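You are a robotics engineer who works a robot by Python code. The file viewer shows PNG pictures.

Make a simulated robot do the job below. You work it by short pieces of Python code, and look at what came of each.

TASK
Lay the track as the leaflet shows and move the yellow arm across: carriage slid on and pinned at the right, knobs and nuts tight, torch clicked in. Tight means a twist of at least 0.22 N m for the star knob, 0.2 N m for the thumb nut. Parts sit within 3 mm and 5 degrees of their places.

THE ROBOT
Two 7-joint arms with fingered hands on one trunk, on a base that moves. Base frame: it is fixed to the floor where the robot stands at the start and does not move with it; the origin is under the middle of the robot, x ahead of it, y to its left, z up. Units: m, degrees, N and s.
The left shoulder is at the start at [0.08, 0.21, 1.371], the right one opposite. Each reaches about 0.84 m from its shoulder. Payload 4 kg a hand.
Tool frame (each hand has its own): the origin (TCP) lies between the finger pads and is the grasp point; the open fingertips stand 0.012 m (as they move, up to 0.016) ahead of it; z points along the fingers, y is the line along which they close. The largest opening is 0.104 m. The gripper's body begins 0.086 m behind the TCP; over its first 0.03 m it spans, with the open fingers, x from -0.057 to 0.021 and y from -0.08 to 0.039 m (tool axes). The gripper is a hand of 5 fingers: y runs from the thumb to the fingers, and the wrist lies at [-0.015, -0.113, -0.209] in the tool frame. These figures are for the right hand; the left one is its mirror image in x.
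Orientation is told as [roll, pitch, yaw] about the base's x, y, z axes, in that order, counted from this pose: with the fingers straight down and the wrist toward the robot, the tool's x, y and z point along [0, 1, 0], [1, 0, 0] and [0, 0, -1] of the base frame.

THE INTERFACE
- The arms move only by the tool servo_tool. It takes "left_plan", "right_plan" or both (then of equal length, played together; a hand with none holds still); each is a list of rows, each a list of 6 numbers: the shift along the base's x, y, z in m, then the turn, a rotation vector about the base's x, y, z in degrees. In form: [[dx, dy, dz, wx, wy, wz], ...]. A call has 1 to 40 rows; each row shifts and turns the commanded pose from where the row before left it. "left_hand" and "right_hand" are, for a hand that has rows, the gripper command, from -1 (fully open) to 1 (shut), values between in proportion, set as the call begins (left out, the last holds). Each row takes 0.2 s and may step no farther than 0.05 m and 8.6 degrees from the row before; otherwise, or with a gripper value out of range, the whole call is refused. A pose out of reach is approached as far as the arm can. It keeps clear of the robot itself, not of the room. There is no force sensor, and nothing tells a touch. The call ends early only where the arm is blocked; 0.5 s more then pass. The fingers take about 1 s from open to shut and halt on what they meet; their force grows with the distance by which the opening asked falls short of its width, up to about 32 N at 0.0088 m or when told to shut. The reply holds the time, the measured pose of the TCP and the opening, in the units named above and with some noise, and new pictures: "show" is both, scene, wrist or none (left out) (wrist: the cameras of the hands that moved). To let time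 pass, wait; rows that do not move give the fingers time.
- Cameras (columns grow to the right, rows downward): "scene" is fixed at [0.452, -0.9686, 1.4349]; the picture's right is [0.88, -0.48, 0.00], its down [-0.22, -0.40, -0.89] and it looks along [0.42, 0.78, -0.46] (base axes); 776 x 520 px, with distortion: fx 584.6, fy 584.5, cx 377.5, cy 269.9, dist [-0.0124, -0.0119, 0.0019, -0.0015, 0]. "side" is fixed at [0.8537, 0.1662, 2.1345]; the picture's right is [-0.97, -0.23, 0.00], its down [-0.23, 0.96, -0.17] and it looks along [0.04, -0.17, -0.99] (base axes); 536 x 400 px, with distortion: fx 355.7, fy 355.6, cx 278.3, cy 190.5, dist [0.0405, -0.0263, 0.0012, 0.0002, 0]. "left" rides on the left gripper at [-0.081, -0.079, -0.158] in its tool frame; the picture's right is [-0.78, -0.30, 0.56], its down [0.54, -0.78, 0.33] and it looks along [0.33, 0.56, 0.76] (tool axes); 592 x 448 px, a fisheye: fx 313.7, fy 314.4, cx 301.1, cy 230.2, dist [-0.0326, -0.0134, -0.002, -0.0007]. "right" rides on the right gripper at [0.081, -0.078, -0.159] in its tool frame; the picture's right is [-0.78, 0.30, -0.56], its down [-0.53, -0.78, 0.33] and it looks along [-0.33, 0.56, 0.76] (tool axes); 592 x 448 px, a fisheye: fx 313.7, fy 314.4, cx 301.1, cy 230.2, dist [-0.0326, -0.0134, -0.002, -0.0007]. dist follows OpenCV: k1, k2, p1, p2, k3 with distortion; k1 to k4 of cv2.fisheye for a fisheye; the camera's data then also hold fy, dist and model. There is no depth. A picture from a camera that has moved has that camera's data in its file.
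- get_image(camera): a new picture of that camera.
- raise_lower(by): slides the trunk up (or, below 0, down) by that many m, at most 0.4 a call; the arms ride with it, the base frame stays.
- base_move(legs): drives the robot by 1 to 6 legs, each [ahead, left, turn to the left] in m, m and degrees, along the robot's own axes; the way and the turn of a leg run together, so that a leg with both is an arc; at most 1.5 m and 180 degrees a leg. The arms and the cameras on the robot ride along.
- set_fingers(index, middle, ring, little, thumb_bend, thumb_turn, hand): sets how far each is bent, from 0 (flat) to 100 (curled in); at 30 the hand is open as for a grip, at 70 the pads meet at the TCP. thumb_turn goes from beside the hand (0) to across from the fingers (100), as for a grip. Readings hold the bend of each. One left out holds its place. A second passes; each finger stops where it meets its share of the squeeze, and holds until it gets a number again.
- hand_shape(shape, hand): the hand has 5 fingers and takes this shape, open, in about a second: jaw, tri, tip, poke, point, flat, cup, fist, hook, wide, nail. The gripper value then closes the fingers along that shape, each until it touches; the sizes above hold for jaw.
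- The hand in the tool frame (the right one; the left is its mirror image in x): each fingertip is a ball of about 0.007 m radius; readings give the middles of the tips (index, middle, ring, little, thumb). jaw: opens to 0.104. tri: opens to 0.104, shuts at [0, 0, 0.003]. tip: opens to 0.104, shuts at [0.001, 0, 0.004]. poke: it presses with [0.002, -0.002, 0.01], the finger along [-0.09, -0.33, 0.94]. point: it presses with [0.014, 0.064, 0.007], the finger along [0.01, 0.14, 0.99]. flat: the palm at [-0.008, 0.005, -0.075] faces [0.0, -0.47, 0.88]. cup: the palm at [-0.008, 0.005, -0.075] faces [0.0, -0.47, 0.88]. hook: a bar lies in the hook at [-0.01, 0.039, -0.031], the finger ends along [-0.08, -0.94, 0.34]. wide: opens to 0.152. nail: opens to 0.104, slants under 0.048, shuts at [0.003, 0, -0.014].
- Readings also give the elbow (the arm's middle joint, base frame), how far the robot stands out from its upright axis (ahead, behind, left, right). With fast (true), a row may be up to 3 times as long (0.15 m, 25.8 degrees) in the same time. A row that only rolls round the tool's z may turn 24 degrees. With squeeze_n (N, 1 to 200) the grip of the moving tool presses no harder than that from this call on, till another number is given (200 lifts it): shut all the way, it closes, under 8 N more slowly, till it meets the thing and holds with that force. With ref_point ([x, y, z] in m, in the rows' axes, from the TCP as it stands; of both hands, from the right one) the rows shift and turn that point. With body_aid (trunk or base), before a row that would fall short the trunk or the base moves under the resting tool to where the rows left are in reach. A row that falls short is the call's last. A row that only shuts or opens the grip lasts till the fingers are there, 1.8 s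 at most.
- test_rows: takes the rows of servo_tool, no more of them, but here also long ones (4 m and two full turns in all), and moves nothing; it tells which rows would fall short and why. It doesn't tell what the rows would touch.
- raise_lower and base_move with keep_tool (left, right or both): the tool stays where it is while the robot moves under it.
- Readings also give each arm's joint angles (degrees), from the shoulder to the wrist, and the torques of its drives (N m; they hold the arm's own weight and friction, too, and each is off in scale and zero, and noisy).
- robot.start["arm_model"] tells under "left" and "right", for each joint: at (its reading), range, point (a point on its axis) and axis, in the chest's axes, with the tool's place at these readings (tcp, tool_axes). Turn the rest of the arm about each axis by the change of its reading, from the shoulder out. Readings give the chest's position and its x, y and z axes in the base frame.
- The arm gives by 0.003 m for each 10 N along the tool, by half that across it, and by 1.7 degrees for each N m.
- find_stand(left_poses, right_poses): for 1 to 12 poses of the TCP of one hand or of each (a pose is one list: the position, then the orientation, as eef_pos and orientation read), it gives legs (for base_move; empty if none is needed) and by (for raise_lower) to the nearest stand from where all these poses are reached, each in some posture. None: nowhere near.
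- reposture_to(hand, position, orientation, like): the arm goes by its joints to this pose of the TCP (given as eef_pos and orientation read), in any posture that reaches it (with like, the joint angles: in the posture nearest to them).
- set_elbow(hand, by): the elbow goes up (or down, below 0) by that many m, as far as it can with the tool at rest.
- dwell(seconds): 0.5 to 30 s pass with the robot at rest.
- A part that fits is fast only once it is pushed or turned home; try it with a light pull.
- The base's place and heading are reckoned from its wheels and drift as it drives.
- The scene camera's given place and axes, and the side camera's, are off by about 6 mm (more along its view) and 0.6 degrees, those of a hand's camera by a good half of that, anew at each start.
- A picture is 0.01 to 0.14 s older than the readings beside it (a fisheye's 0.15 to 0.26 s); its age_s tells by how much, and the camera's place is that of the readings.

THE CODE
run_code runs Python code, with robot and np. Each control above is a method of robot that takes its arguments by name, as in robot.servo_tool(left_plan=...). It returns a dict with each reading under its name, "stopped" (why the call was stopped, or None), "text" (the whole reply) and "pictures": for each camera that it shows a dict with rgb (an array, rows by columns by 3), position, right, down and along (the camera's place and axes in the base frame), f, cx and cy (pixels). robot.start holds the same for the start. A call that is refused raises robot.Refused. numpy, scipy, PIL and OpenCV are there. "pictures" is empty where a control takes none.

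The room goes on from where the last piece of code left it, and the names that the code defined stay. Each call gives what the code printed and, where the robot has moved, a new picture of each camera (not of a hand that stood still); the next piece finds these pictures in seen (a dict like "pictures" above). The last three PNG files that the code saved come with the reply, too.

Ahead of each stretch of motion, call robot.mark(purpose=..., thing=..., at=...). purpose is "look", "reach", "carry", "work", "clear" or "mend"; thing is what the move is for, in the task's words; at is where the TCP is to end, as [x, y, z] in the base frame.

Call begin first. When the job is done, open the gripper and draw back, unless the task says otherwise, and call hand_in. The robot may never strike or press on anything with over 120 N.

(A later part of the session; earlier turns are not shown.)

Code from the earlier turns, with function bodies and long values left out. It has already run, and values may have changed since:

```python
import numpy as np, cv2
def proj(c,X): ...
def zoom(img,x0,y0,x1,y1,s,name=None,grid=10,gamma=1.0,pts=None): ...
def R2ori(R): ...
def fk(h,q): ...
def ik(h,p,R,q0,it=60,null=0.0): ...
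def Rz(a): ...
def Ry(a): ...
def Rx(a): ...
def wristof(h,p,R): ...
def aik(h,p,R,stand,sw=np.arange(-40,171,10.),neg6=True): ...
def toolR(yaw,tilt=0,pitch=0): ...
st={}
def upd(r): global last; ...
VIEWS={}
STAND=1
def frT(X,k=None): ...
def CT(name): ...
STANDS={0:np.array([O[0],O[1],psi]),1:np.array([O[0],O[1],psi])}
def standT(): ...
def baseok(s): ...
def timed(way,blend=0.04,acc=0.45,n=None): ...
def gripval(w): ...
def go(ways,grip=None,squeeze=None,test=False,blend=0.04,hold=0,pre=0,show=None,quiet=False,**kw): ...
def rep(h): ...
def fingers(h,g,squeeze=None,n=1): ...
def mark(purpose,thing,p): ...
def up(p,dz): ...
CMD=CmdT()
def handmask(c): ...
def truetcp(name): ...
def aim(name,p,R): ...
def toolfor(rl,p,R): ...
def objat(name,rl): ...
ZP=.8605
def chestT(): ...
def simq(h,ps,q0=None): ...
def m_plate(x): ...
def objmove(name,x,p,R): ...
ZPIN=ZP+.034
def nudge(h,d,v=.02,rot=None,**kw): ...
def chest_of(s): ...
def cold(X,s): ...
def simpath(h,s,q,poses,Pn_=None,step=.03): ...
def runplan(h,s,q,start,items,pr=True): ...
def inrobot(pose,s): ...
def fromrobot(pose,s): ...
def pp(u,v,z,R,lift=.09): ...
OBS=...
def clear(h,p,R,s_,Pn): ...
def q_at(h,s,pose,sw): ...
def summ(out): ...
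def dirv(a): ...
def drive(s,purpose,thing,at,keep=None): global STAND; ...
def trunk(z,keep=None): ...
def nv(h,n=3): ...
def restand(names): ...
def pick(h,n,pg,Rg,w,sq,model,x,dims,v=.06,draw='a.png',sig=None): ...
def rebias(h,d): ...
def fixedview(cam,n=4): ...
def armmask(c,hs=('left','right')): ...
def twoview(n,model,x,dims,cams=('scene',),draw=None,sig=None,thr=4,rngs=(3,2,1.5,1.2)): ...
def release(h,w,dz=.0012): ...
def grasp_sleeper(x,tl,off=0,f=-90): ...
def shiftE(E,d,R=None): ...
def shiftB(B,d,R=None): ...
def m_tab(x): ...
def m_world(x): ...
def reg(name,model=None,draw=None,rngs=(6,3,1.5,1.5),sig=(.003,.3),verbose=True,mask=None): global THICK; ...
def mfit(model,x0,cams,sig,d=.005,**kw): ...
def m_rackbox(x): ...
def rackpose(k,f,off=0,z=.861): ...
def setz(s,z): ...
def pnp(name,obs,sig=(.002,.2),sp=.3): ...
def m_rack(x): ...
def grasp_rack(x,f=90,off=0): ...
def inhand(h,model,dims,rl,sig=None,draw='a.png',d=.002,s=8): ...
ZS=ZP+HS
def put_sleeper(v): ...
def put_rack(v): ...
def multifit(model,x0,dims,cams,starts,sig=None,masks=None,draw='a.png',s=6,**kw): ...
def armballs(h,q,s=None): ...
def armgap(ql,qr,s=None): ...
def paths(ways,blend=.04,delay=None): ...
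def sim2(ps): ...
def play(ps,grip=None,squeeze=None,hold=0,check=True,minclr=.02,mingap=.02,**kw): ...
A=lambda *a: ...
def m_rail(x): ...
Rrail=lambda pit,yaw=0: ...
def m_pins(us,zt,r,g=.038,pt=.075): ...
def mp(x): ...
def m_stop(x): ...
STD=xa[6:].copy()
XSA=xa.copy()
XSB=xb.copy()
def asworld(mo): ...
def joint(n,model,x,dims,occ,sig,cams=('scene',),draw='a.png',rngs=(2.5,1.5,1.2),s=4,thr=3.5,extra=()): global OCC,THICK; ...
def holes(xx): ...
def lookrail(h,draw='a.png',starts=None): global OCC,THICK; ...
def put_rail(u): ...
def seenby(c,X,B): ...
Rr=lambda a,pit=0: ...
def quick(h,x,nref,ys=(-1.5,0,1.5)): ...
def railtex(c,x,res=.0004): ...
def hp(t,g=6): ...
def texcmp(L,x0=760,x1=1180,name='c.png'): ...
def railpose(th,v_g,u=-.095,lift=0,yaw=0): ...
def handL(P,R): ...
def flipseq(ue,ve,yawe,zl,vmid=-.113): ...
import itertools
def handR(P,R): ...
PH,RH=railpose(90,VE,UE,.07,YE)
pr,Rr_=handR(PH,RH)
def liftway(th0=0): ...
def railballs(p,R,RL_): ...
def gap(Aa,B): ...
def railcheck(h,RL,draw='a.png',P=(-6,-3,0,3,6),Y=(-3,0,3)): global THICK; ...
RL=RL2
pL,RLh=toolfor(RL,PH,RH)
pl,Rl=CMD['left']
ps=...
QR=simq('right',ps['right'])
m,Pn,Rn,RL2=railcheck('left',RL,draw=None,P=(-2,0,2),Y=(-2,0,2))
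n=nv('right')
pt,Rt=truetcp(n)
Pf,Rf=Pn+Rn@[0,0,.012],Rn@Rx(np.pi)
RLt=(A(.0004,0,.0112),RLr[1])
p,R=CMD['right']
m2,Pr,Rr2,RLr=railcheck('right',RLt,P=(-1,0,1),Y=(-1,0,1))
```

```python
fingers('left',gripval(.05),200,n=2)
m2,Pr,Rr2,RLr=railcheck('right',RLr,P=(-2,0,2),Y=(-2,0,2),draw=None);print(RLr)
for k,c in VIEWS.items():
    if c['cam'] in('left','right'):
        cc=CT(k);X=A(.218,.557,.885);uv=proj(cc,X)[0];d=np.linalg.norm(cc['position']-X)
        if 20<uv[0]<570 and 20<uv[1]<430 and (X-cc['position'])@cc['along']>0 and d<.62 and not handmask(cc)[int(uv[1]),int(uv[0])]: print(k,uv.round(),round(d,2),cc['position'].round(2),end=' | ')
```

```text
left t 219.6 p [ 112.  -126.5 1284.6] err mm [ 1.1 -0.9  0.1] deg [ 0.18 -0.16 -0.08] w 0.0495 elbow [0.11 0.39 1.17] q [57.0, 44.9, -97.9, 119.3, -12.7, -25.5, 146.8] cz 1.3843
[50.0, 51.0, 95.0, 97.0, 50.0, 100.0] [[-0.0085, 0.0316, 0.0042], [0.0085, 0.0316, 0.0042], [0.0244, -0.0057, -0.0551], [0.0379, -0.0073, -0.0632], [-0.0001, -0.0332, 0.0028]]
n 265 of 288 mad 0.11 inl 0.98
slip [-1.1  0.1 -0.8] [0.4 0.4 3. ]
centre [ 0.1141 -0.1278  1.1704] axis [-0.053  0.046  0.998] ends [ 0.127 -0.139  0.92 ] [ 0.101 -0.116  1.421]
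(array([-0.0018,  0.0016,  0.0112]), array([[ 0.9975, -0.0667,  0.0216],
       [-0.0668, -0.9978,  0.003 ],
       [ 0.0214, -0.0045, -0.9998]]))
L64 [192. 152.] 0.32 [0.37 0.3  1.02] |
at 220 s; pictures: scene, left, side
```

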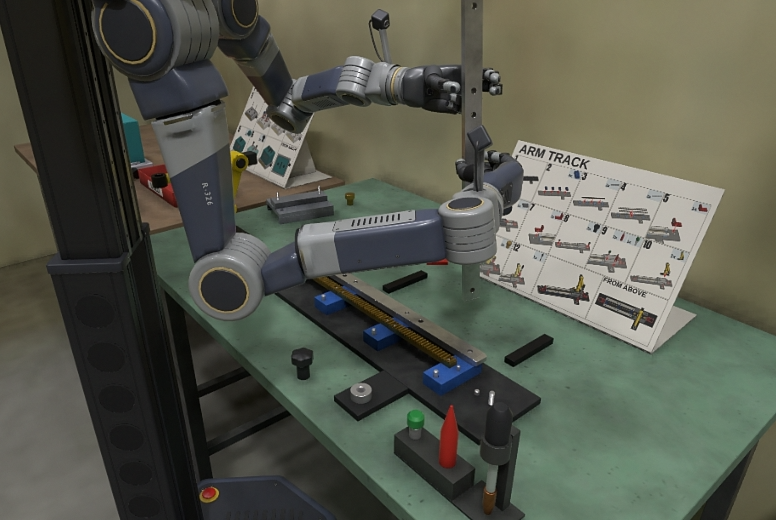

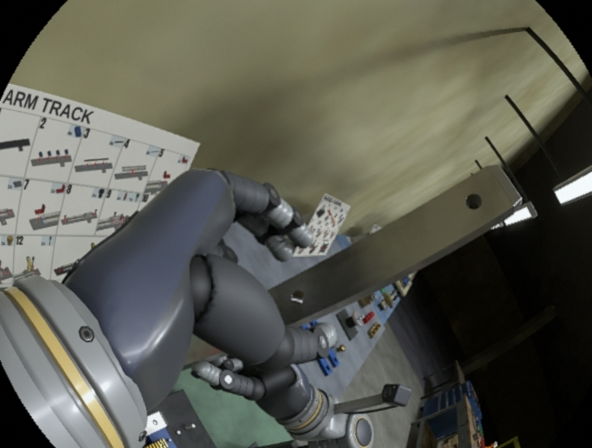

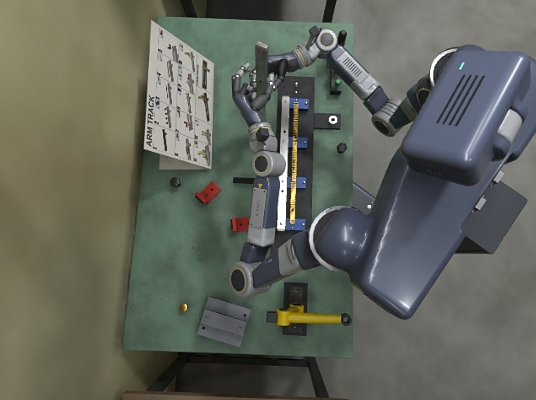

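```python
sc=fixedview('scene',8);sd_=fixedview('side',8)
zoom(sc['rgb'],258,178,342,230,15,'a.png',10,.7)
zoom(sd_['rgb'],190,288,262,354,14,'b.png',10,.8)
zoom(VIEWS['L64']['rgb'],130,72,290,205,8,'c.png',10,.7)
print([k for k in VIEWS])
```

```text
['L0', 'R0', 'R1', 'L1', 'S0', 'T0', 'L2', 'L3', 'T1', 'S1', 'L4', 'L5', 'L6', 'L7', 'L11', 'L12', 'L13', 'L14', 'L15', 'L16', 'R17', 'L18', 'L19', 'L20', 'L21', 'L22', 'L23', 'L24', 'L25', 'L26', 'L27', 'L28', 'L29', 'L30', 'L31', 'L32', 'L33', 'L34', 'L35', 'L36', 'L37', 'L38', 'L39', 'L40', 'L41', 'L42', 'L43', 'L44', 'L45', 'L46', 'L47', 'L48', 'L49', 'R50', 'R51', 'R52', 'R53', 'R54', 'R55', 'R56', 'R57', 'R58', 'R59', 'R60', 'R61', 'R62', 'L63', 'L64', 'L65', 'L66', 'L67', 'L68', 'L69', 'L70', 'L71', 'L72', 'L73', 'L74', 'L75', 'L76', 'L77', 'L78', 'L79', 'L80', 'L81', 'L82', 'L83', 'L84', 'L85', 'R86', 'R87', 'R88', 'R89', 'R90']
at 220 s; pictures: a.png, b.png, c.png
```

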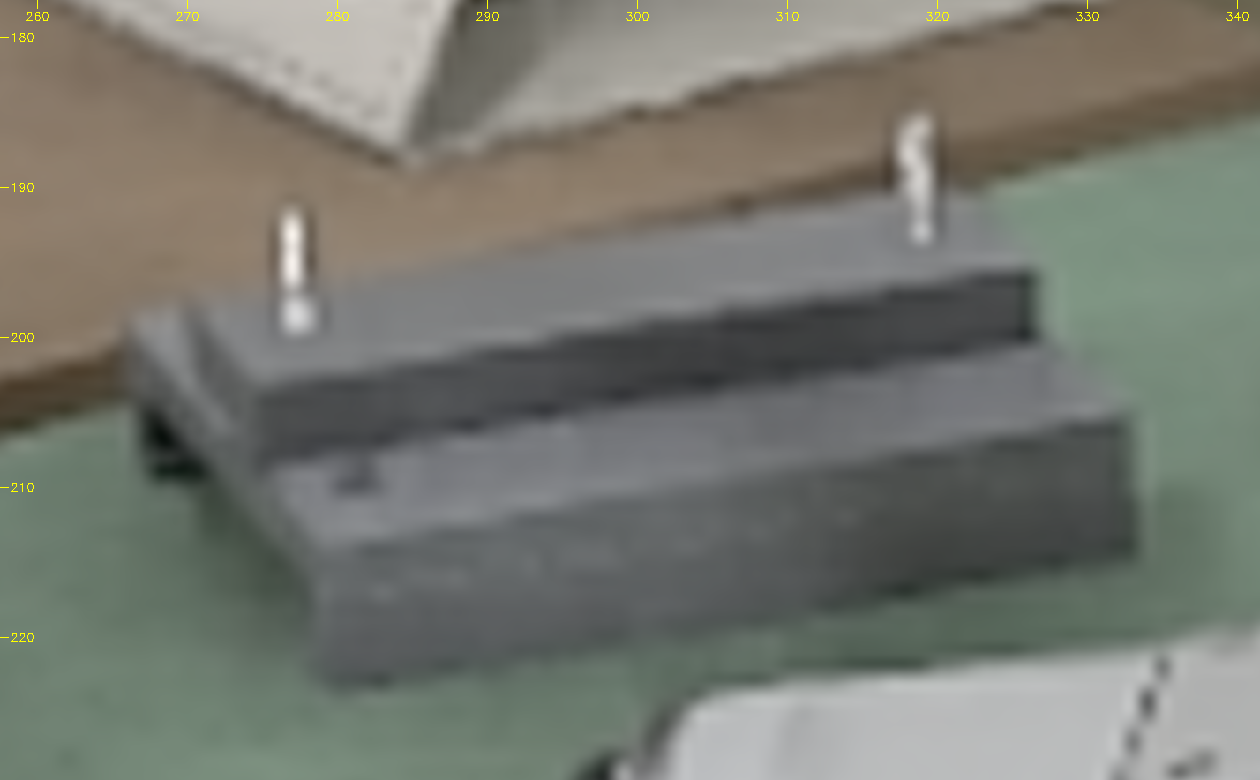

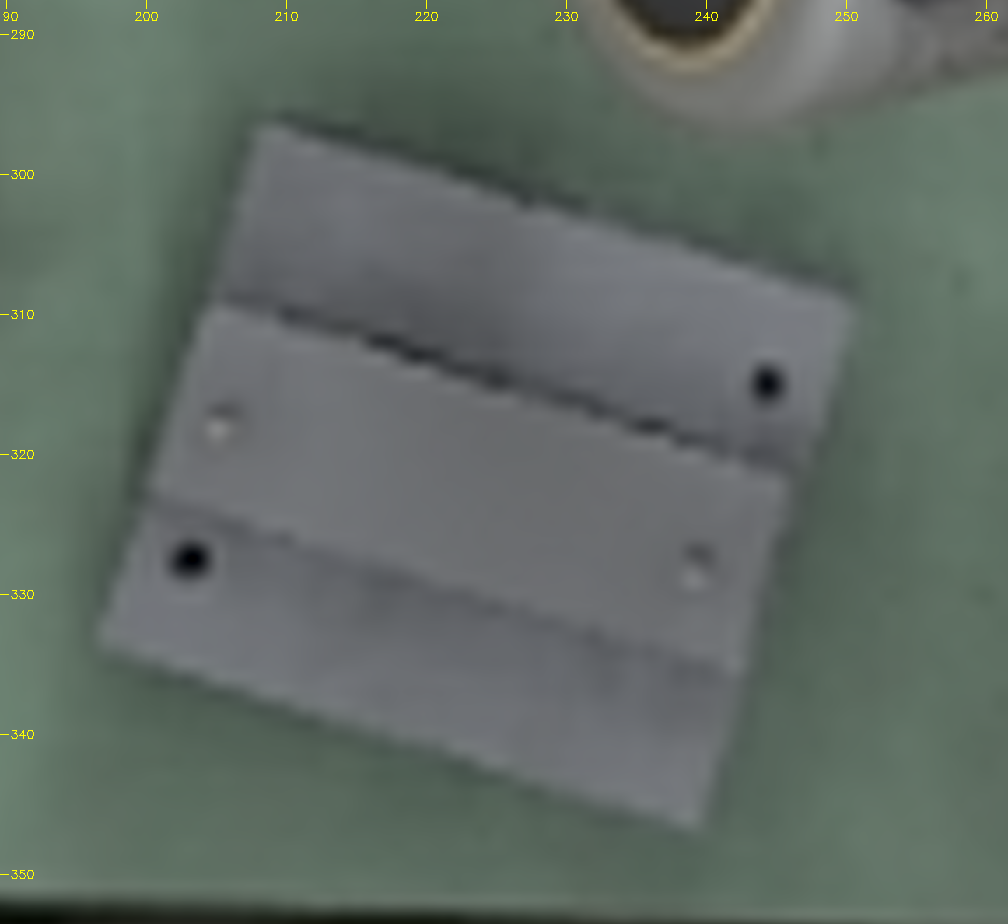

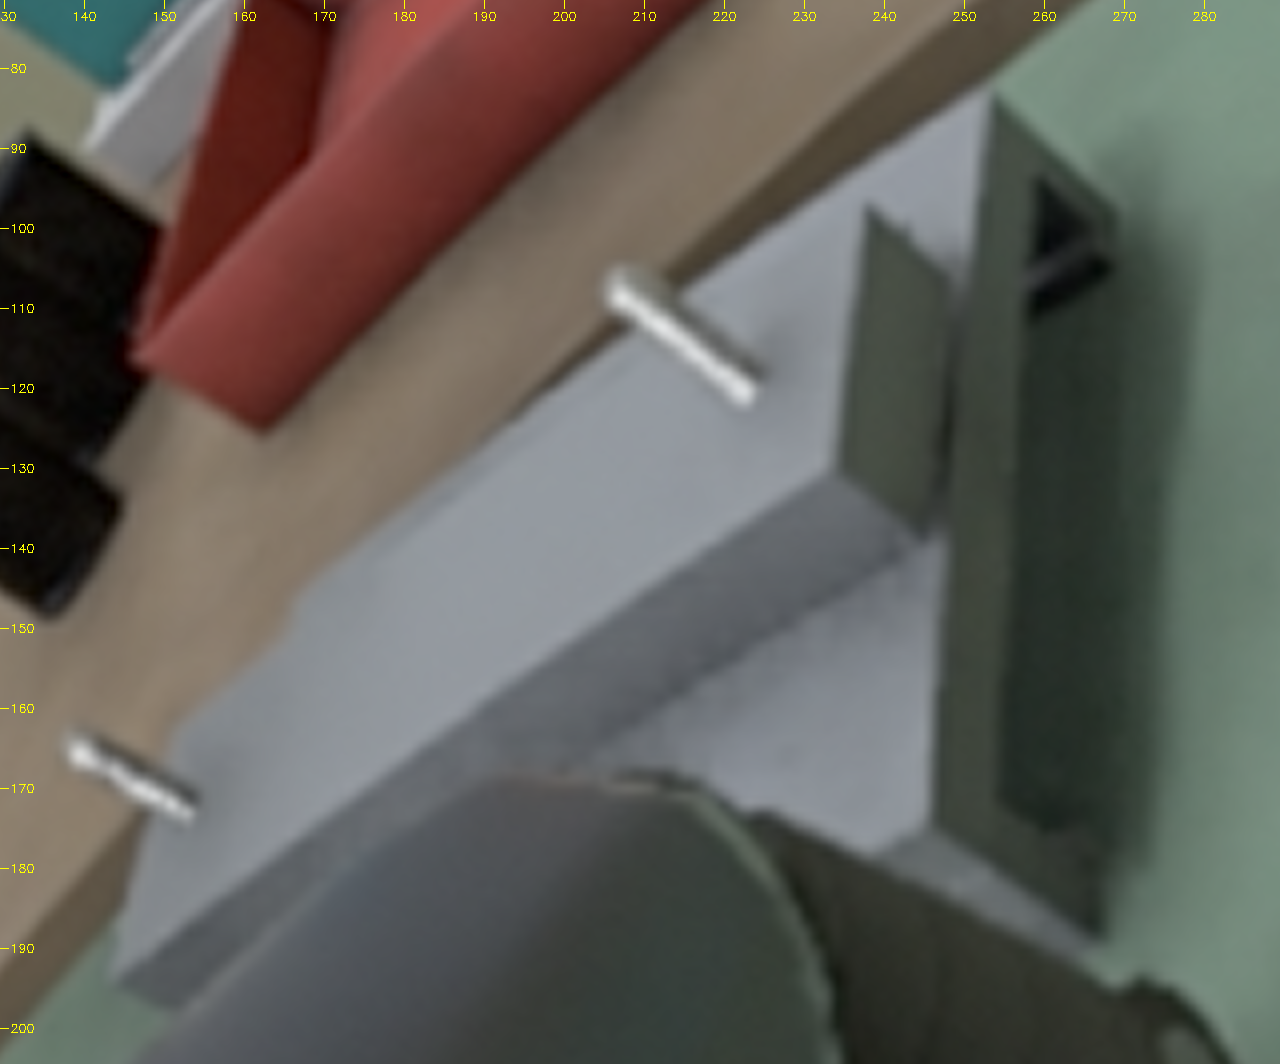

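```python
RL=RLr
pl,Rl=CMD['left'];print(standT())
pt,Rt=toolfor(RL,A(-.038,0,ZPIN+.012),Rz(np.pi/2));print(pt,Rt)
Rmid=lambda th,yw:Rz(np.radians(90+yw))@Ry(-np.radians(th))
WR=[toolfor(RL,A(.07,-.10,1.13),Rmid(50,-12))+(.17,.06),toolfor(RL,A(0,-.03,.99),Rmid(6,-2))+(.17,.05),(up(pt,.02),Rt,.15,.015),(pt,Rt,.05)]
psR=timed([CMD['right']]+WR,acc=.22)
print([ (railballs(p,R,RL)[[0,-1],:3]).round(2).tolist() for p,R in psR[::3]])
for end,w1 in[((A(.24,.55,1.0),toolR(75,0,2)),(A(.25,.22,1.2),toolR(10,-45,0))),((A(.30,.56,1.03),toolR(60,0,2)),(A(.28,.22,1.2),toolR(0,-45,0))),((A(.33,.56,1.05),toolR(40,0,2)),(A(.3,.22,1.2),toolR(0,-45,0)))]:
    WL=[(pl-Rl[:,2]*.07,Rl,.2,.035),w1+(.235,.1),end+(.235,)]
    a=timed([CMD['left']]+WL);k=5;N=max(len(a),len(psR)+k)
    ps={'left':a+[a[-1]]*(N-len(a)),'right':[psR[0]]*k+psR+[psR[-1]]*(N-k-len(psR))}
    print(np.round(sim2(ps),3));QL=simq('left',ps['left']);QR=simq('right',ps['right'])
    print('  rail-L',np.round([gap(railballs(p,R,RL),armballs('left',q[0])) for (p,R),q in zip(ps['right'][1:],QL)],2))
    qa,r_=simpath('right',standT(),QR[-1][0],[(pt,Rt),(up(pt,.06),Rt),(A(.2,.234,.95),toolR(8.5,0,0)),(A(.202,.234,.895),toolR(8.5,0,0))]);print('  stopA',r_,qa.round(),np.round(armgap(QL[-1][0],qa),3))
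```

```text
[ -0.266    0.171  -35.0646   1.3843]
[-0.0395  0.0017  0.9177] [[ 0.0667  0.9978  0.0045]
 [ 0.9975 -0.0668  0.0214]
 [ 0.0216  0.003  -0.9998]]
[[[0.13, -0.14, 0.93], [0.1, -0.12, 1.42]], [[0.1, -0.17, 0.92], [0.1, -0.07, 1.4]], [[0.05, -0.23, 0.93], [0.1, 0.02, 1.35]], [[0.02, -0.27, 0.94], [0.08, 0.11, 1.25]], [[0.0, -0.28, 0.95], [0.04, 0.18, 1.12]], [[-0.02, -0.26, 0.95], [-0.01, 0.23, 0.98]], [[-0.04, -0.25, 0.91], [-0.04, 0.25, 0.91]]]
 sim: min clr 0.09 at row 1 elbow [0.1  0.45 1.19] | min margin 0 at 7 [ 107.  104. -115.  135.    3.  -15.  157.] | max err 0.0001 | end [  91.  101. -147.  100.   51.  -57.  143.] [0.07 0.54 1.46]
 sim: min clr 0.144 at row 0 elbow [-0.29 -0.1   1.09] | min margin 27 at 12 [ 22.  14. -22. 107.  54. -88.  11.] | max err 0.0001 | end [  5. -29. -32. 110.  -9. -49.  -8.] [-0.45  0.05  1.13]
 rows 24 arm gap 0.063 at 0 (np.int64(7), np.int64(7)) end 0.263
[0.09  0.    0.063]
  rail-L [-0.01  0.01  0.05  0.1   0.14  0.18  0.22  0.25  0.26  0.25  0.24  0.22  0.21  0.19  0.19  0.21  0.23  0.26  0.28  0.31  0.33  0.34  0.35  0.35]
  stopA {'clr': 142, 'col': 70, 'mg': 26, 'j': 4, 'q4': 36, 'err': np.float64(0.0)} [-48.  49. -60.  36.  13. -45.  53.] [0.14 2.   5.  ]
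 sim: min clr 0.09 at row 1 elbow [0.1  0.45 1.19] | min margin 0 at 12 [  99.  124. -137.  118.   15.  -13.  155.] | max err 0.0 | end [  89.  107. -147.   94.   52.  -45.  127.] [0.08 0.53 1.49]
 sim: min clr 0.144 at row 0 elbow [-0.29 -0.1   1.09] | min margin 27 at 12 [ 22.  14. -22. 107.  54. -88.  11.] | max err 0.0001 | end [  5. -29. -32. 110.  -9. -49.  -8.] [-0.45  0.05  1.13]
 rows 24 arm gap 0.063 at 0 (np.int64(7), np.int64(7)) end 0.263
[0.09  0.    0.063]
  rail-L [-0.01  0.01  0.05  0.1   0.14  0.18  0.22  0.25  0.28  0.27  0.24  0.22  0.21  0.19  0.19  0.21  0.23  0.26  0.29  0.33  0.35  0.37  0.39  0.39]
  stopA {'clr': 142, 'col': 70, 'mg': 26, 'j': 4, 'q4': 36, 'err': np.float64(0.0)} [-48.  49. -60.  36.  13. -45.  53.] [0.19 2.   5.  ]
 sim: min clr 0.09 at row 1 elbow [0.1  0.45 1.19] | min margin 0 at 13 [  95.  124. -143.  110.   10.   -7.  154.] | max err 0.0001 | end [  92.  110. -147.   92.   47.  -29.  113.] [0.06 0.54 1.5 ]
 sim: min clr 0.144 at row 0 elbow [-0.29 -0.1   1.09] | min margin 27 at 12 [ 22.  14. -22. 107.  54. -88.  11.] | max err 0.0001 | end [  5. -29. -32. 110.  -9. -49.  -8.] [-0.45  0.05  1.13]
 rows 24 arm gap 0.063 at 0 (np.int64(7), np.int64(7)) end 0.263
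[0.09  0.    0.063]
  rail-L [-0.01  0.01  0.05  0.1   0.14  0.18  0.22  0.26  0.28  0.27  0.24  0.22  0.21  0.19  0.19  0.21  0.23  0.26  0.29  0.33  0.35  0.37  0.39  0.39]
  stopA {'clr': 142, 'col': 70, 'mg': 26, 'j': 4, 'q4': 36, 'err': np.float64(0.0)} [-48.  49. -60.  36.  13. -45.  53.] [0.198 0.    2.   ]
at 220 s; pictures: none, as the robot has not moved
```

```python
def both(a,b,k):
    N=max(len(a),len(b)+k);return a+[a[-1]]*(N-len(a)),[b[0]]*k+b+[b[-1]]*(N-k-len(b))
for end,w1 in[((A(.38,.52,1.02),toolR(70,0,2)),(A(.36,.10,1.24),toolR(0,-55,0))),((A(.36,.54,1.0),toolR(70,0,2)),(A(.40,.17,1.15),toolR(15,-35,0))),((A(.32,.55,1.0),toolR(70,0,2)),(A(.42,.20,1.12),toolR(25,-25,0)))]:
    WL=[(pl-Rl[:,2]*.055,Rl,.2,.03),w1+(.235,.08),end+(.235,)]
    a,b=both(timed([CMD['left']]+WL),psR,5);ps={'left':a,'right':b}
    print(np.round(sim2(ps),3));QL=simq('left',ps['left']);QR=simq('right',ps['right'])
    print('  rail-L',np.round([gap(railballs(p,R,RL),armballs('left',q[0])) for (p,R),q in zip(ps['right'][1:],QL)],2))
    print('  stopA gap',np.round(armgap(QL[-1][0],qa),3),simpath('left',standT(),QL[-1][0],[end,(A(.218,.557,.95),toolR(75,0,0)),(A(.218,.557,.89),toolR(75,0,0))]))
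```

```text
sim: min clr 0.092 at row 1 elbow [0.1  0.44 1.19] | min margin 0 at 12 [  77.  124. -138.  108.   43.  -18.  152.] | max err 0.0001 | end [  72.  101. -147.   75.   74.  -52.  123.] [0.15 0.48 1.46]
 sim: min clr 0.144 at row 0 elbow [-0.29 -0.1   1.09] | min margin 27 at 12 [ 22.  14. -22. 107.  54. -88.  11.] | max err 0.0001 | end [  5. -29. -32. 110.  -9. -49.  -8.] [-0.45  0.05  1.13]
 rows 24 arm gap 0.063 at 0 (np.int64(7), np.int64(7)) end 0.263
[0.092 0.    0.063]
  rail-L [-0.01  0.01  0.05  0.09  0.13  0.17  0.21  0.25  0.25  0.25  0.24  0.22  0.21  0.19  0.19  0.21  0.23  0.26  0.29  0.33  0.35  0.37  0.39  0.39]
  stopA gap [0.198 0.    2.   ] (array([  97.1946,   79.8267, -147.    ,   85.9257,   35.3882,  -56.7069,  142.2047]), {'clr': 57, 'col': 377, 'mg': 0, 'j': 3, 'q4': 79, 'err': np.float64(0.0)})
 sim: min clr 0.092 at row 1 elbow [0.1  0.45 1.19] | min margin 0 at 14 [  70.  114. -147.   99.   52.  -34.  144.] | max err 0.0 | end [  76.   98. -147.   77.   68.  -51.  126.] [0.13 0.5  1.44]
 sim: min clr 0.144 at row 0 elbow [-0.29 -0.1   1.09] | min margin 27 at 12 [ 22.  14. -22. 107.  54. -88.  11.] | max err 0.0001 | end [  5. -29. -32. 110.  -9. -49.  -8.] [-0.45  0.05  1.13]
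 rows 24 arm gap 0.063 at 0 (np.int64(7), np.int64(7)) end 0.263
[0.092 0.    0.063]
  rail-L [-0.01  0.01  0.06  0.09  0.14  0.18  0.21  0.24  0.23  0.23  0.23  0.22  0.21  0.19  0.19  0.21  0.23  0.26  0.29  0.33  0.35  0.37  0.39  0.39]
  stopA gap [0.198 0.    2.   ] (array([  97.1946,   79.8267, -147.    ,   85.9257,   35.3882,  -56.7069,  142.2047]), {'clr': 57, 'col': 377, 'mg': 0, 'j': 3, 'q4': 80, 'err': np.float64(0.0)})
 sim: min clr 0.092 at row 1 elbow [0.1  0.44 1.19] | min margin 0 at 16 [  73.  109. -147.   97.   56.  -44.  140.] | max err 0.0001 | end [  82.  100. -147.   85.   60.  -51.  131.] [0.11 0.52 1.45]
 sim: min clr 0.144 at row 0 elbow [-0.29 -0.1   1.09] | min margin 27 at 12 [ 22.  14. -22. 107.  54. -88.  11.] | max err 0.0001 | end [  5. -29. -32. 110.  -9. -49.  -8.] [-0.45  0.05  1.13]
 rows 24 arm gap 0.063 at 0 (np.int64(7), np.int64(7)) end 0.263
[0.092 0.    0.063]
  rail-L [-0.01  0.01  0.05  0.09  0.13  0.17  0.2   0.23  0.21  0.21  0.21  0.2   0.2   0.19  0.19  0.21  0.23  0.26  0.29  0.33  0.35  0.37  0.39  0.39]
  stopA gap [0.182 2.    5.   ] (array([  97.1946,   79.8267, -147.    ,   85.9257,   35.3882,  -56.7069,  142.2047]), {'clr': 57, 'col': 377, 'mg': 0, 'j': 3, 'q4': 85, 'err': np.float64(0.0)})
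at 220 s; pictures: none, as the robot has not moved
```

```python
def jsim(h,q0,q1,extra=None,N=16,s=None):
    pc,Rc=chestT() if s is None else chest_of(s);o='left' if h=='right' else 'right';Pn_=np.vstack(list(OBS.values()));out=[]
    for t in np.linspace(0,1,N):
        q=np.array(q0)*(1-t)+np.array(q1)*t;p,R,pts,_=fk(h,q);B=armballs(h,q,s)
        out.append(np.r_[Rc@p+pc,Rc@pts[3]+pc,gap(B,Pn_),gap(B,armballs(o,st[o+'_joint angles'],s)),gap(B,extra) if extra is not None else 1,(B[:,2]-B[:,3]).min()])
    return np.array(out)
def qfor(h,p,R,like):
    pc,Rc=chestT();return ik(h,Rc.T@(p-pc),Rc.T@R,like,100)
pb=pl-Rl[:,2]*.07;qb=simq('left',timed([CMD['left'],(pb,Rl)]))[-1][0]
rb=railballs(*CMD['right'],RL)
for end in[(A(.40,.50,1.03),toolR(75,0,2)),(A(.38,.53,1.02),toolR(70,0,2))]:
    qe,e=qfor('left',*end,[42,45,5,66,-41,-100,70]);print(qe.round(),e,np.round(armgap(qe,qa),3))
    print(jsim('left',qb,qe,rb,10).round(2))
```

```text
[ 45.  36.   3.  70. -36. -86.  58.] 5.4501809924778786e-05 [-0.013  1.     5.   ]
[[ 0.13 -0.06  1.28  0.09  0.47  1.2   0.09  0.09  0.03  1.14]
 [ 0.24 -0.05  1.3   0.09  0.45  1.19  0.08  0.14  0.11  1.13]
 [ 0.34 -0.    1.32  0.09  0.44  1.18  0.08  0.24  0.21  1.12]
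 [ 0.43  0.07  1.34  0.09  0.42  1.17  0.08  0.27  0.25  1.12]
 [ 0.49  0.15  1.33  0.09  0.41  1.16  0.07  0.27  0.29  1.11]
 [ 0.53  0.25  1.31  0.09  0.39  1.16  0.02  0.27  0.35  1.1 ]
 [ 0.54  0.35  1.26  0.09  0.37  1.15  0.01  0.27  0.36  1.09]
 [ 0.52  0.43  1.19  0.09  0.36  1.14  0.03  0.27  0.36  1.08]
 [ 0.47  0.48  1.11  0.08  0.34  1.14  0.08  0.27  0.36  1.08]
 [ 0.4   0.5   1.03  0.08  0.32  1.13  0.1   0.27  0.36  1.01]]
[ 50.  32.   4.  75. -32. -81.  49.] 6.337754380525418e-06 [-0.01  1.    5.  ]
[[ 0.13 -0.06  1.28  0.09  0.47  1.2   0.09  0.09  0.03  1.14]
 [ 0.24 -0.04  1.3   0.09  0.46  1.19  0.08  0.14  0.11  1.13]
 [ 0.33 -0.    1.33  0.09  0.44  1.18  0.08  0.24  0.21  1.12]
 [ 0.42  0.07  1.34  0.08  0.42  1.17  0.07  0.27  0.25  1.11]
 [ 0.48  0.16  1.33  0.08  0.41  1.16  0.07  0.27  0.3   1.1 ]
 [ 0.52  0.26  1.31  0.08  0.39  1.15  0.03  0.27  0.36  1.09]
 [ 0.53  0.36  1.25  0.07  0.38  1.14  0.02  0.27  0.36  1.08]
 [ 0.5   0.44  1.18  0.07  0.36  1.13  0.04  0.27  0.36  1.07]
 [ 0.45  0.5   1.1   0.06  0.35  1.13  0.09  0.27  0.36  1.07]
 [ 0.38  0.53  1.02  0.06  0.33  1.12  0.11  0.27  0.36  1.  ]]
at 220 s; pictures: none, as the robot has not moved
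```

```python
for end in[(A(.24,.55,1.0),toolR(75,0,2)),(A(.28,.55,1.03),toolR(65,0,2))]:
    a=aik('left',*end,standT(),np.array([40.,55,70,85]))
    for q0_ in a['q']:
        qe,e=qfor('left',*end,q0_);J=jsim('left',qb,qe,rb,14)
        print(end[0],qe.round(),'elbow',J[-1,3:6].round(2),'stopA gap',round(armgap(qe,qa)[0],3),'min obs/arm/rail',J[:,6:9].min(0).round(3),'max u',J[:,0].max().round(2),simpath('left',standT(),qe,[end,(A(.218,.557,.95),toolR(75,0,0)),(A(.218,.557,.89),toolR(75,0,0))])[1])
```

```text
[0.24 0.55 1.  ] [-57. -52.  80. 100.  12. -89.  92.] elbow [-0.09  0.54  1.2 ] stopA gap 0.135 min obs/arm/rail [0.037 0.086 0.03 ] max u 0.28 {'clr': 21, 'col': 234, 'mg': 15, 'j': 2, 'q4': 85, 'err': np.float64(0.0)}
[0.24 0.55 1.  ] [-61. -63.  72. 100.  21. -86. 103.] elbow [-0.07  0.57  1.26] stopA gap 0.14 min obs/arm/rail [0.033 0.071 0.024] max u 0.24 {'clr': 32, 'col': 276, 'mg': 4, 'j': 2, 'q4': 85, 'err': np.float64(0.0)}
[0.24 0.55 1.  ] [ 106.   88. -129.  100.   41.  -72.  127.] elbow [0.   0.59 1.38] stopA gap 0.14 min obs/arm/rail [0.088 0.084 0.033] max u 0.33 {'clr': 57, 'col': 357, 'mg': 0, 'j': 1, 'q4': 85, 'err': np.float64(0.0)}
[0.24 0.55 1.  ] [ 107.   86. -127.  100.   39.  -73.  126.] elbow [-0.    0.59  1.38] stopA gap 0.14 min obs/arm/rail [0.088 0.085 0.033] max u 0.33 {'clr': 57, 'col': 357, 'mg': 0, 'j': 1, 'q4': 85, 'err': np.float64(0.0)}
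[0.28 0.55 1.03] [-62. -55.  87.  98.  16. -86.  81.] elbow [-0.07  0.54  1.21] stopA gap 0.164 min obs/arm/rail [0.035 0.086 0.03 ] max u 0.28 {'clr': 19, 'col': 221, 'mg': 13, 'j': 2, 'q4': 85, 'err': np.float64(0.0)}
[0.28 0.55 1.03] [-64. -66.  78.  98.  25. -82.  92.] elbow [-0.06  0.57  1.27] stopA gap 0.174 min obs/arm/rail [0.044 0.076 0.024] max u 0.28 {'clr': 29, 'col': 266, 'mg': 2, 'j': 2, 'q4': 85, 'err': np.float64(0.0)}
[0.28 0.55 1.03] [ 106.   90. -123.   98.   42.  -67.  114.] elbow [0.   0.59 1.4 ] stopA gap 0.175 min obs/arm/rail [0.088 0.086 0.033] max u 0.35 {'clr': 57, 'col': 357, 'mg': 0, 'j': 1, 'q4': 85, 'err': np.float64(0.0)}
[0.28 0.55 1.03] [ 107.   88. -121.   98.   41.  -69.  113.] elbow [-0.    0.59  1.39] stopA gap 0.175 min obs/arm/rail [0.088 0.086 0.033] max u 0.35 {'clr': 57, 'col': 357, 'mg': 0, 'j': 1, 'q4': 85, 'err': np.float64(0.0)}
at 220 s; pictures: none, as the robot has not moved
```

```python
UPX=STD[1]-STD[4]/2;print('upright x',UPX,STD)
def stopgrasp(xs,f,pitch=0,z=.040):
    a=np.degrees(xs[5]);return np.r_[xs[:2],xs[2]+z]+UPX*dirv(a),toolR(a+f,0,pitch)
gB=stopgrasp(XSB,-180);gR=stopgrasp(np.r_[0,-.291,ZP,0,0,np.pi/2],-180);print(gB[0],gR[0])
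for w1 in[(A(.22,.08,1.2),toolR(-50,-55,0)),(A(.25,.10,1.15),toolR(-70,-40,0))]:
    end=(up(gB[0],.06),gB[1])
    WL=[(pl-Rl[:,2]*.055,Rl,.2,.03),w1+(.235,.08),end+(.235,)]
    a,b=both(timed([CMD['left']]+WL),psR,5);ps={'left':a,'right':b}
    print(np.round(sim2(ps),3));QL=simq('left',ps['left']);QR=simq('right',ps['right']);print(np.array([q[0] for q in QL[:18:2]]).round())
    print('  rail-L',np.round([gap(railballs(p,R,RL),armballs('left',q[0])) for (p,R),q in zip(ps['right'][1:],QL)],2))
    runplan('left',standT(),QL[-1][0],end,[('pickB',[gB,end]),('place',[(A(.15,.05,.97),toolR(-110,0,0)),(up(gR[0],.06),gR[1]),gR,(up(gR[0],.06),gR[1])]),('carr',[(A(.2,.15,1.0),toolR(0,0,0)),(A(.218,.557,.95),toolR(75,0,0)),(A(.218,.557,.89),toolR(75,0,0))])])
```

```text
upright x 0.033571044380626525 [-0.0362  0.0387  0.0473  0.0069  0.0102  0.0508  0.0041  0.028 ]
[0.3244 0.1455 0.8905] [ 0.     -0.2574  0.9005]
 sim: min clr 0.061 at row 18 elbow [0.2  0.38 1.31] | min margin 19 at 4 [  79.   85. -110.  111.   -3.   18.  153.] | max err 0.0001 | end [  48.   74. -116.   43.  -43.   72.   65.] [0.2  0.38 1.31]
 sim: min clr 0.144 at row 0 elbow [-0.29 -0.1   1.09] | min margin 27 at 12 [ 22.  14. -22. 107.  54. -88.  11.] | max err 0.0001 | end [  5. -29. -32. 110.  -9. -49.  -8.] [-0.45  0.05  1.13]
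 rows 24 arm gap 0.063 at 0 (np.int64(7), np.int64(7)) end 0.263
[0.061 0.    0.063]
[[  61.   46. -100.  120.  -12.  -23.  147.]
 [  76.   63. -107.  121.   -5.   -7.  150.]
 [  79.   85. -110.  111.   -3.   18.  153.]
 [  77.   94. -113.   98.   -8.   38.  150.]
 [  72.   91. -114.   84.  -15.   52.  138.]
 [  65.   86. -114.   72.  -22.   62.  123.]
 [  59.   82. -114.   61.  -28.   69.  106.]
 [  53.   79. -114.   52.  -35.   72.   89.]
 [  49.   75. -115.   45.  -41.   73.   73.]]
  rail-L [-0.01  0.01  0.05  0.08  0.11  0.14  0.16  0.18  0.19  0.2   0.21  0.21  0.21  0.19  0.19  0.2   0.21  0.24  0.26  0.28  0.3   0.31  0.31  0.31]
   pickB {'clr': 49, 'col': 405, 'mg': 31, 'j': 3, 'q4': 28, 'err': np.float64(0.0)} [  48.   74. -116.   43.  -43.   72.   66.]
   place {'clr': 65, 'col': 339, 'mg': 0, 'j': 3, 'q4': 49, 'err': np.float64(0.1)} [ -25.   89. -147.   60.   76.  -11.   62.]
   carr {'clr': 57, 'col': 295, 'mg': 0, 'j': 3, 'q4': 67, 'err': np.float64(0.1)} [  97.   80. -147.   86.   35.  -57.  142.]
 sim: min clr 0.061 at row 18 elbow [0.2  0.38 1.31] | min margin 21 at 4 [  76.   80. -109.  108.   -5.   18.  151.] | max err 0.0001 | end [  48.   74. -115.   43.  -44.   72.   66.] [0.2  0.38 1.31]
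 sim: min clr 0.144 at row 0 elbow [-0.29 -0.1   1.09] | min margin 27 at 12 [ 22.  14. -22. 107.  54. -88.  11.] | max err 0.0001 | end [  5. -29. -32. 110.  -9. -49.  -8.] [-0.45  0.05  1.13]
 rows 24 arm gap 0.063 at 0 (np.int64(7), np.int64(7)) end 0.263
[0.061 0.    0.063]
[[  61.   46. -100.  120.  -12.  -23.  147.]
 [  75.   62. -107.  119.   -6.   -5.  149.]
 [  76.   80. -109.  108.   -5.   18.  151.]
 [  73.   89. -111.   96.  -10.   37.  148.]
 [  68.   93. -113.   84.  -17.   52.  142.]
 [  63.   91. -114.   73.  -24.   62.  129.]
 [  58.   85. -114.   63.  -30.   68.  111.]
 [  53.   80. -115.   54.  -36.   71.   92.]
 [  49.   76. -115.   46.  -42.   72.   74.]]
  rail-L [-0.01  0.01  0.04  0.07  0.09  0.11  0.14  0.16  0.18  0.19  0.21  0.2   0.2   0.19  0.19  0.2   0.21  0.24  0.26  0.28  0.3   0.31  0.31  0.31]
   pickB {'clr': 49, 'col': 405, 'mg': 31, 'j': 3, 'q4': 28, 'err': np.float64(0.0)} [  48.   74. -115.   43.  -44.   72.   66.]
   place {'clr': 65, 'col': 339, 'mg': 0, 'j': 3, 'q4': 49, 'err': np.float64(0.1)} [ -25.   89. -147.   60.   76.  -11.   62.]
   carr {'clr': 57, 'col': 295, 'mg': 0, 'j': 3, 'q4': 67, 'err': np.float64(0.1)} [  97.   80. -147.   86.   35.  -57.  142.]
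at 220 s; pictures: none, as the robot has not moved
```

```python
def dist(h,p,R,s):
    Rb=Rz(np.radians(s[2]));Sw=A(s[0],s[1],s[3])+Rb@[.08,.21*(1 if h=='left' else -1),0];W=wristof(h,p,R);return np.hypot(*(W-Sw)[:2]),W[2]
def maxchest(h,p,R,s,dmax=.585):
    dh,wz=dist(h,p,R,s);return wz+np.sqrt(dmax**2-dh**2) if dh<dmax else 0
gB=stopgrasp(XSB,0);gA=stopgrasp(XSA,0);gR=stopgrasp(np.r_[0,-.291,ZP,0,0,np.pi/2],0);gL=stopgrasp(np.r_[0,.291,ZP,0,0,-np.pi/2],0)
ZK=.905
def strokes(h,v,s):
    ok=[]
    for ph in range(-180,181,15):
        a=aik(h,A(0,v,ZK),toolR(ph,0,0),s,np.arange(0,91,15.))
        ok.append(a is not None and a['m'].max()>8)
    return ''.join('#' if o else '.' for o in ok)
for ub,vb,hd in itertools.product((-.36,-.31,-.26),(-.04,.03),(0,12)):
    s=[ub,vb,hd,1.42]
    print(ub,vb,hd,'maxchest: B',round(maxchest('right',*gB,s),2),'k2',round(maxchest('left',A(.418,.092,.888),toolR(0,0,0),s),2),'A',round(maxchest('left',*gA,s),2),'slide dh',round(dist('left',A(0,vb+.2,.917),toolR(0,0,0),s)[0],2),baseok(s),strokes('left',.305,s),strokes('right',-.305,s))
```

```text
-0.36 -0.04 0 maxchest: B 0 k2 0 A 1.55 slide dh 0.17 True .#####################... ##..#####################
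-0.36 -0.04 12 maxchest: B 1.22 k2 0 A 1.51 slide dh 0.21 True .#####################... ##...####################
-0.36 0.03 0 maxchest: B 0 k2 0 A 1.55 slide dh 0.17 True #####################..## ...#####################.
-0.36 0.03 12 maxchest: B 1.32 k2 0 A 1.51 slide dh 0.21 True #####################...# #...#####################
-0.31 -0.04 0 maxchest: B 1.2 k2 1.33 A 1.59 slide dh 0.12 True #####################...# ###.#####################
-0.31 -0.04 12 maxchest: B 1.35 k2 0 A 1.56 slide dh 0.16 True ######################..# ###.#####################
-0.31 0.03 0 maxchest: B 1.32 k2 1.29 A 1.59 slide dh 0.12 True #####################..## #...#####################
-0.31 0.03 12 maxchest: B 1.41 k2 0 A 1.56 slide dh 0.16 True #####################..## #...#####################
-0.26 -0.04 0 maxchest: B 1.34 k2 1.42 A 1.62 slide dh 0.07 True ######################.## ###.#####################
-0.26 -0.04 12 maxchest: B 1.42 k2 1.33 A 1.59 slide dh 0.11 True ######################..# #########################
-0.26 0.03 0 maxchest: B 1.41 k2 1.4 A 1.62 slide dh 0.07 True #####################.### ##..#####################
-0.26 0.03 12 maxchest: B 1.47 k2 1.3 A 1.59 slide dh 0.11 True #####################.### ##.######################
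at 220 s; pictures: none, as the robot has not moved
```

```python
for end in[(A(.218,.557,.99),toolR(75.4,0,2))]:
  for like in([50,15,0,90,-30,-90,55],[30,15,25,90,-30,-90,55],[70,20,-20,90,-30,-90,55]):
    qe,e=qfor('left',*end,like);J=jsim('left',qb,qe,rb,14)
    print(qe.round(),'elbow',J[-1,3:6].round(2),'min obs/arm/rail',J[:,6:9].min(0).round(3),'max u',J[:,0].max().round(2),'minz',J[:,9].min().round(3),'gap to R placing',np.round(armgap(qe,QR[-1][0])[0],3),simpath('left',standT(),qe,[end,(A(.218,.557,.89),end[1])]))
    print('  rail-L',round(min(gap(railballs(p,R,RL),armballs('left',qe)) for p,R in psR),3))
print(J.round(2))
```

```text
[ 60.   6.   5. 101. -27. -79.  43.] elbow [-0.07  0.3   1.08] min obs/arm/rail [0.055 0.086 0.033] max u 0.45 minz 0.966 gap to R placing 0.14 (array([ 60.1052,   2.3191,   5.2457,  86.0583, -30.4806, -62.2111,  53.1897]), {'clr': 52, 'col': 121, 'mg': 40, 'j': 6, 'q4': 86, 'err': np.float64(0.0)})
  rail-L 0.059
[ 39.   7.  29. 101. -29. -78.  40.] elbow [-0.06  0.29  1.08] min obs/arm/rail [0.066 0.086 0.033] max u 0.46 minz 0.966 gap to R placing 0.13 (array([ 37.9397,   2.6055,  28.4499,  86.0621, -31.084 , -61.7049,  52.2279]), {'clr': 53, 'col': 123, 'mg': 41, 'j': 6, 'q4': 86, 'err': np.float64(0.0)})
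  rail-L 0.047
[ 80.   7. -16. 101. -26. -80.  45.] elbow [-0.07  0.31  1.08] min obs/arm/rail [0.045 0.086 0.033] max u 0.45 minz 0.966 gap to R placing 0.149 (array([ 80.5413,   2.4047, -16.0744,  86.0542, -29.9604, -62.6345,  54.0095]), {'clr': 51, 'col': 120, 'mg': 26, 'j': 1, 'q4': 86, 'err': np.float64(0.0)})
  rail-L 0.07
[[ 0.13 -0.06  1.28  0.09  0.47  1.2   0.09  0.09  0.03  1.14]
 [ 0.19 -0.05  1.3   0.07  0.46  1.19  0.07  0.13  0.07  1.13]
 [ 0.25 -0.02  1.31  0.06  0.45  1.17  0.06  0.17  0.13  1.11]
 [ 0.31  0.02  1.32  0.05  0.44  1.16  0.05  0.23  0.2   1.1 ]
 [ 0.36  0.07  1.32  0.04  0.43  1.14  0.05  0.27  0.25  1.09]
 [ 0.4   0.13  1.31  0.03  0.42  1.13  0.05  0.27  0.28  1.08]
 [ 0.43  0.19  1.3   0.01  0.41  1.12  0.05  0.27  0.31  1.06]
 [ 0.45  0.26  1.27  0.    0.4   1.11  0.05  0.27  0.34  1.06]
 [ 0.45  0.33  1.23 -0.01  0.38  1.11  0.06  0.27  0.36  1.05]
 [ 0.43  0.4   1.19 -0.02  0.37  1.1   0.07  0.27  0.36  1.04]
 [ 0.4   0.46  1.14 -0.04  0.36  1.09  0.08  0.27  0.36  1.03]
 [ 0.35  0.5   1.09 -0.05  0.34  1.09  0.09  0.27  0.36  1.03]
 [ 0.29  0.54  1.04 -0.06  0.33  1.09  0.1   0.27  0.36  1.01]
 [ 0.22  0.56  0.99 -0.07  0.31  1.08  0.08  0.27  0.36  0.97]]
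at 220 s; pictures: none, as the robot has not moved
```

```python
end=(A(.218,.557,.99),toolR(75.4,0,2));qe,e=qfor('left',*end,[50,15,0,90,-30,-90,55])
mark('clear','rail',end[0])
go({'left':[(pb,Rl,.15)]},grip={'left':gripval(.068)})
def repost(h,p,R,like):
    Rs=Rz(STANDS[STAND][2]);r=upd(robot.reposture_to(hand=h,position=[float(v) for v in frT(p)],orientation=[float(v) for v in R2ori(Rs@R)],like=[float(v) for v in like]))
    CMD[h]=(np.array(p,float),R);rep(h);print(r.get('stopped'));return r
repost('left',*end,qe)
m2,Pr,Rr2,RLr=railcheck('right',RLr,P=(-2,0,2),Y=(-2,0,2),draw=None);print(RLr)
```

```text
left t 220.9 p [ 134.1  -61.3 1282.6] err mm [-0.6 -1.5  0.2] deg [ 0.12 -0.03 -0.08] w 0.0663 elbow [0.08 0.47 1.2 ] q [77.1, 51.6, -106.9, 124.2, -7.2, -14.2, 146.4] cz 1.3843
left t 225.2 p [218.1 556.5 990.1] err mm [ 0.1 -0.5  0.1] deg [0.   0.   0.04] w 0.0663 elbow [-0.07  0.3   1.09] q [62.6, 6.5, 3.3, 101.6, -27.0, -79.2, 42.7] cz 1.3841
None
n 281 of 321 mad 0.11 inl 0.97
slip [0.8 0.4 0.6] [-0.2 -0.3 -2.8]
centre [ 0.1136 -0.1279  1.171 ] axis [-0.009  0.025  1.   ] ends [ 0.116 -0.134  0.92 ] [ 0.111 -0.122  1.422]
(array([-0.0011,  0.0012,  0.0106]), array([[ 0.9997, -0.0189,  0.017 ],
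       [-0.0189, -0.9998, -0.0011],
       [ 0.017 ,  0.0007, -0.9999]]))
at 225 s; pictures: scene, left, side
```

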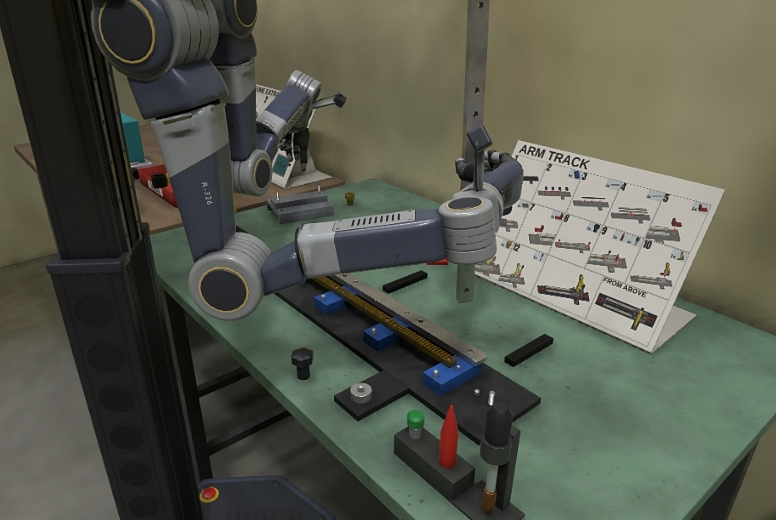

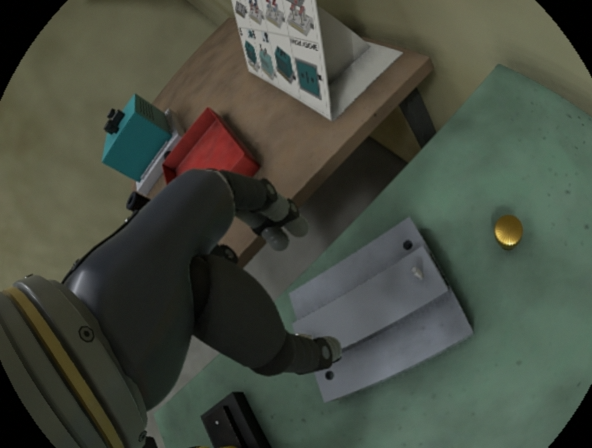

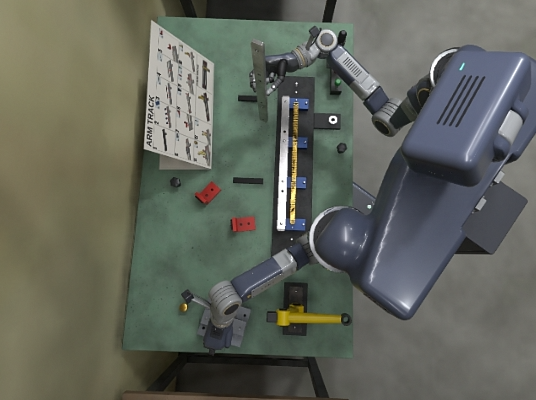

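```python
nLC=nv('left')
RL=(RLr[0],RLr[1]@Rz(np.pi))
Rmid=lambda th,yw:Rz(np.radians(-90+yw))@Ry(np.radians(th))
pt,Rt=toolfor(RL,A(-.038,0,ZPIN+.013),Rrail(0))
WR=[toolfor(RL,A(.08,-.13,1.13),Rmid(50,-12))+(.17,.06),toolfor(RL,A(.02,-.08,.98),Rmid(5,-2))+(.17,.05),(up(pt,.018),Rt,.15,.015),(pt,Rt,.05)]
ps={'right':timed([CMD['right']]+WR,acc=.2)};LB=armballs('left',st['left_joint angles']);Pn_=np.vstack(list(OBS.values()))
g1=min(gap(railballs(p,R,RL),LB) for p,R in ps['right']);g2=min(gap(railballs(p,R,RL),Pn_) for p,R in ps['right']);zl=min(railballs(p,R,RL)[:,2].min() for p,R in ps['right'][:-3]);print(g1,g2,zl)
mark('carry','rail',A(-.038,0,ZS+.012))
if g1>.05 and g2>.04 and zl>.91:
    play(ps,hold=6)
    n,x2=lookrail('right',starts=[(0,0,0,0,p_,y_) for p_ in(-2,-1,0,1,2) for y_ in(-2,-1,0,1,2)])
```

```text
0.09367907409104359 0.13001563945441558 0.9210072594998806
 sim: min clr 0.144 at row 0 elbow [-0.29 -0.1   1.09] | min margin 27 at 7 [ 24.  20. -21.  99.  59. -88.   6.] | max err 0.0001 | end [ 11. -30. -34. 110.  -5. -50. -17.] [-0.44  0.06  1.13]
 rows 20 arm gap 0.146 at 18 (np.int64(1), np.int64(5)) end 0.147
right t 231.3 p [-38.2   2.3 916.4] err mm [ 1.   1.4 -1.7] deg [ 0.33 -0.07  0.02] w 0.0238 elbow [-0.44  0.07  1.13] q [12.2, -30.6, -34.9, 110.4, -4.9, -49.3, -18.2] cz 1.3843
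295.0 [-38.1   2.  903.5] [  0.3  -0.7 -90.1]
295.0 [-38.1   2.  903.5] [  0.3  -0.7 -90.1]
295.0 [-38.1   2.  903.5] [  0.3  -0.7 -90.1]
294.8 [-38.    2.  903.4] [  0.2  -0.7 -90. ]
n 316 of 319 mad 0.12 inl 0.95
pos [-38.04   2.01 903.49] rpy [  0.31  -0.7  -90.05] dims [] sd [0.14 0.1  0.28] [0.27 0.1  0.05]
 holes [[0.2, 2.0, 6.2], [0.0, 2.0, 8.1], [-0.1, 2.0, 9.9], [-0.2, 2.0, 11.7]]
n 1846 of 1945 mad 0.15 inl 0.92
 adj [[0.6, -0.06, 0.39, 0.05, 0.17, 0.01], [3.36, 0.34, -1.58, 0.05, 0.11, 0.07]]
pos [-38.11   2.17 903.74] rpy [ -0.36  -0.23 -89.87] dims [] sd [0.15 0.16 0.17] [0.27 0.07 0.04]
 holes [[-0.6, 2.2, 8.3], [-0.3, 2.2, 8.9], [0.1, 2.2, 9.5], [0.4, 2.2, 10.1]]
R93 [-39.    3.  914.7] cmd [-0.2 -2.   3.4] [-0.33 -0.16 -0.07] cam [0.7 0.9 2.1] [-0.04 -0.23 -0.08] read [ 0.8 -0.6  1.7] [-0.01 -0.23 -0.05]
 slip [ 0.05 -0.23  0.37] [ 0.18 -0.57 -0.05] torq [-0.3, 0.5, -2.36, 7.42, 0.32, 1.17, 0.1]
at 231 s; pictures: scene, right, side, a.png
```

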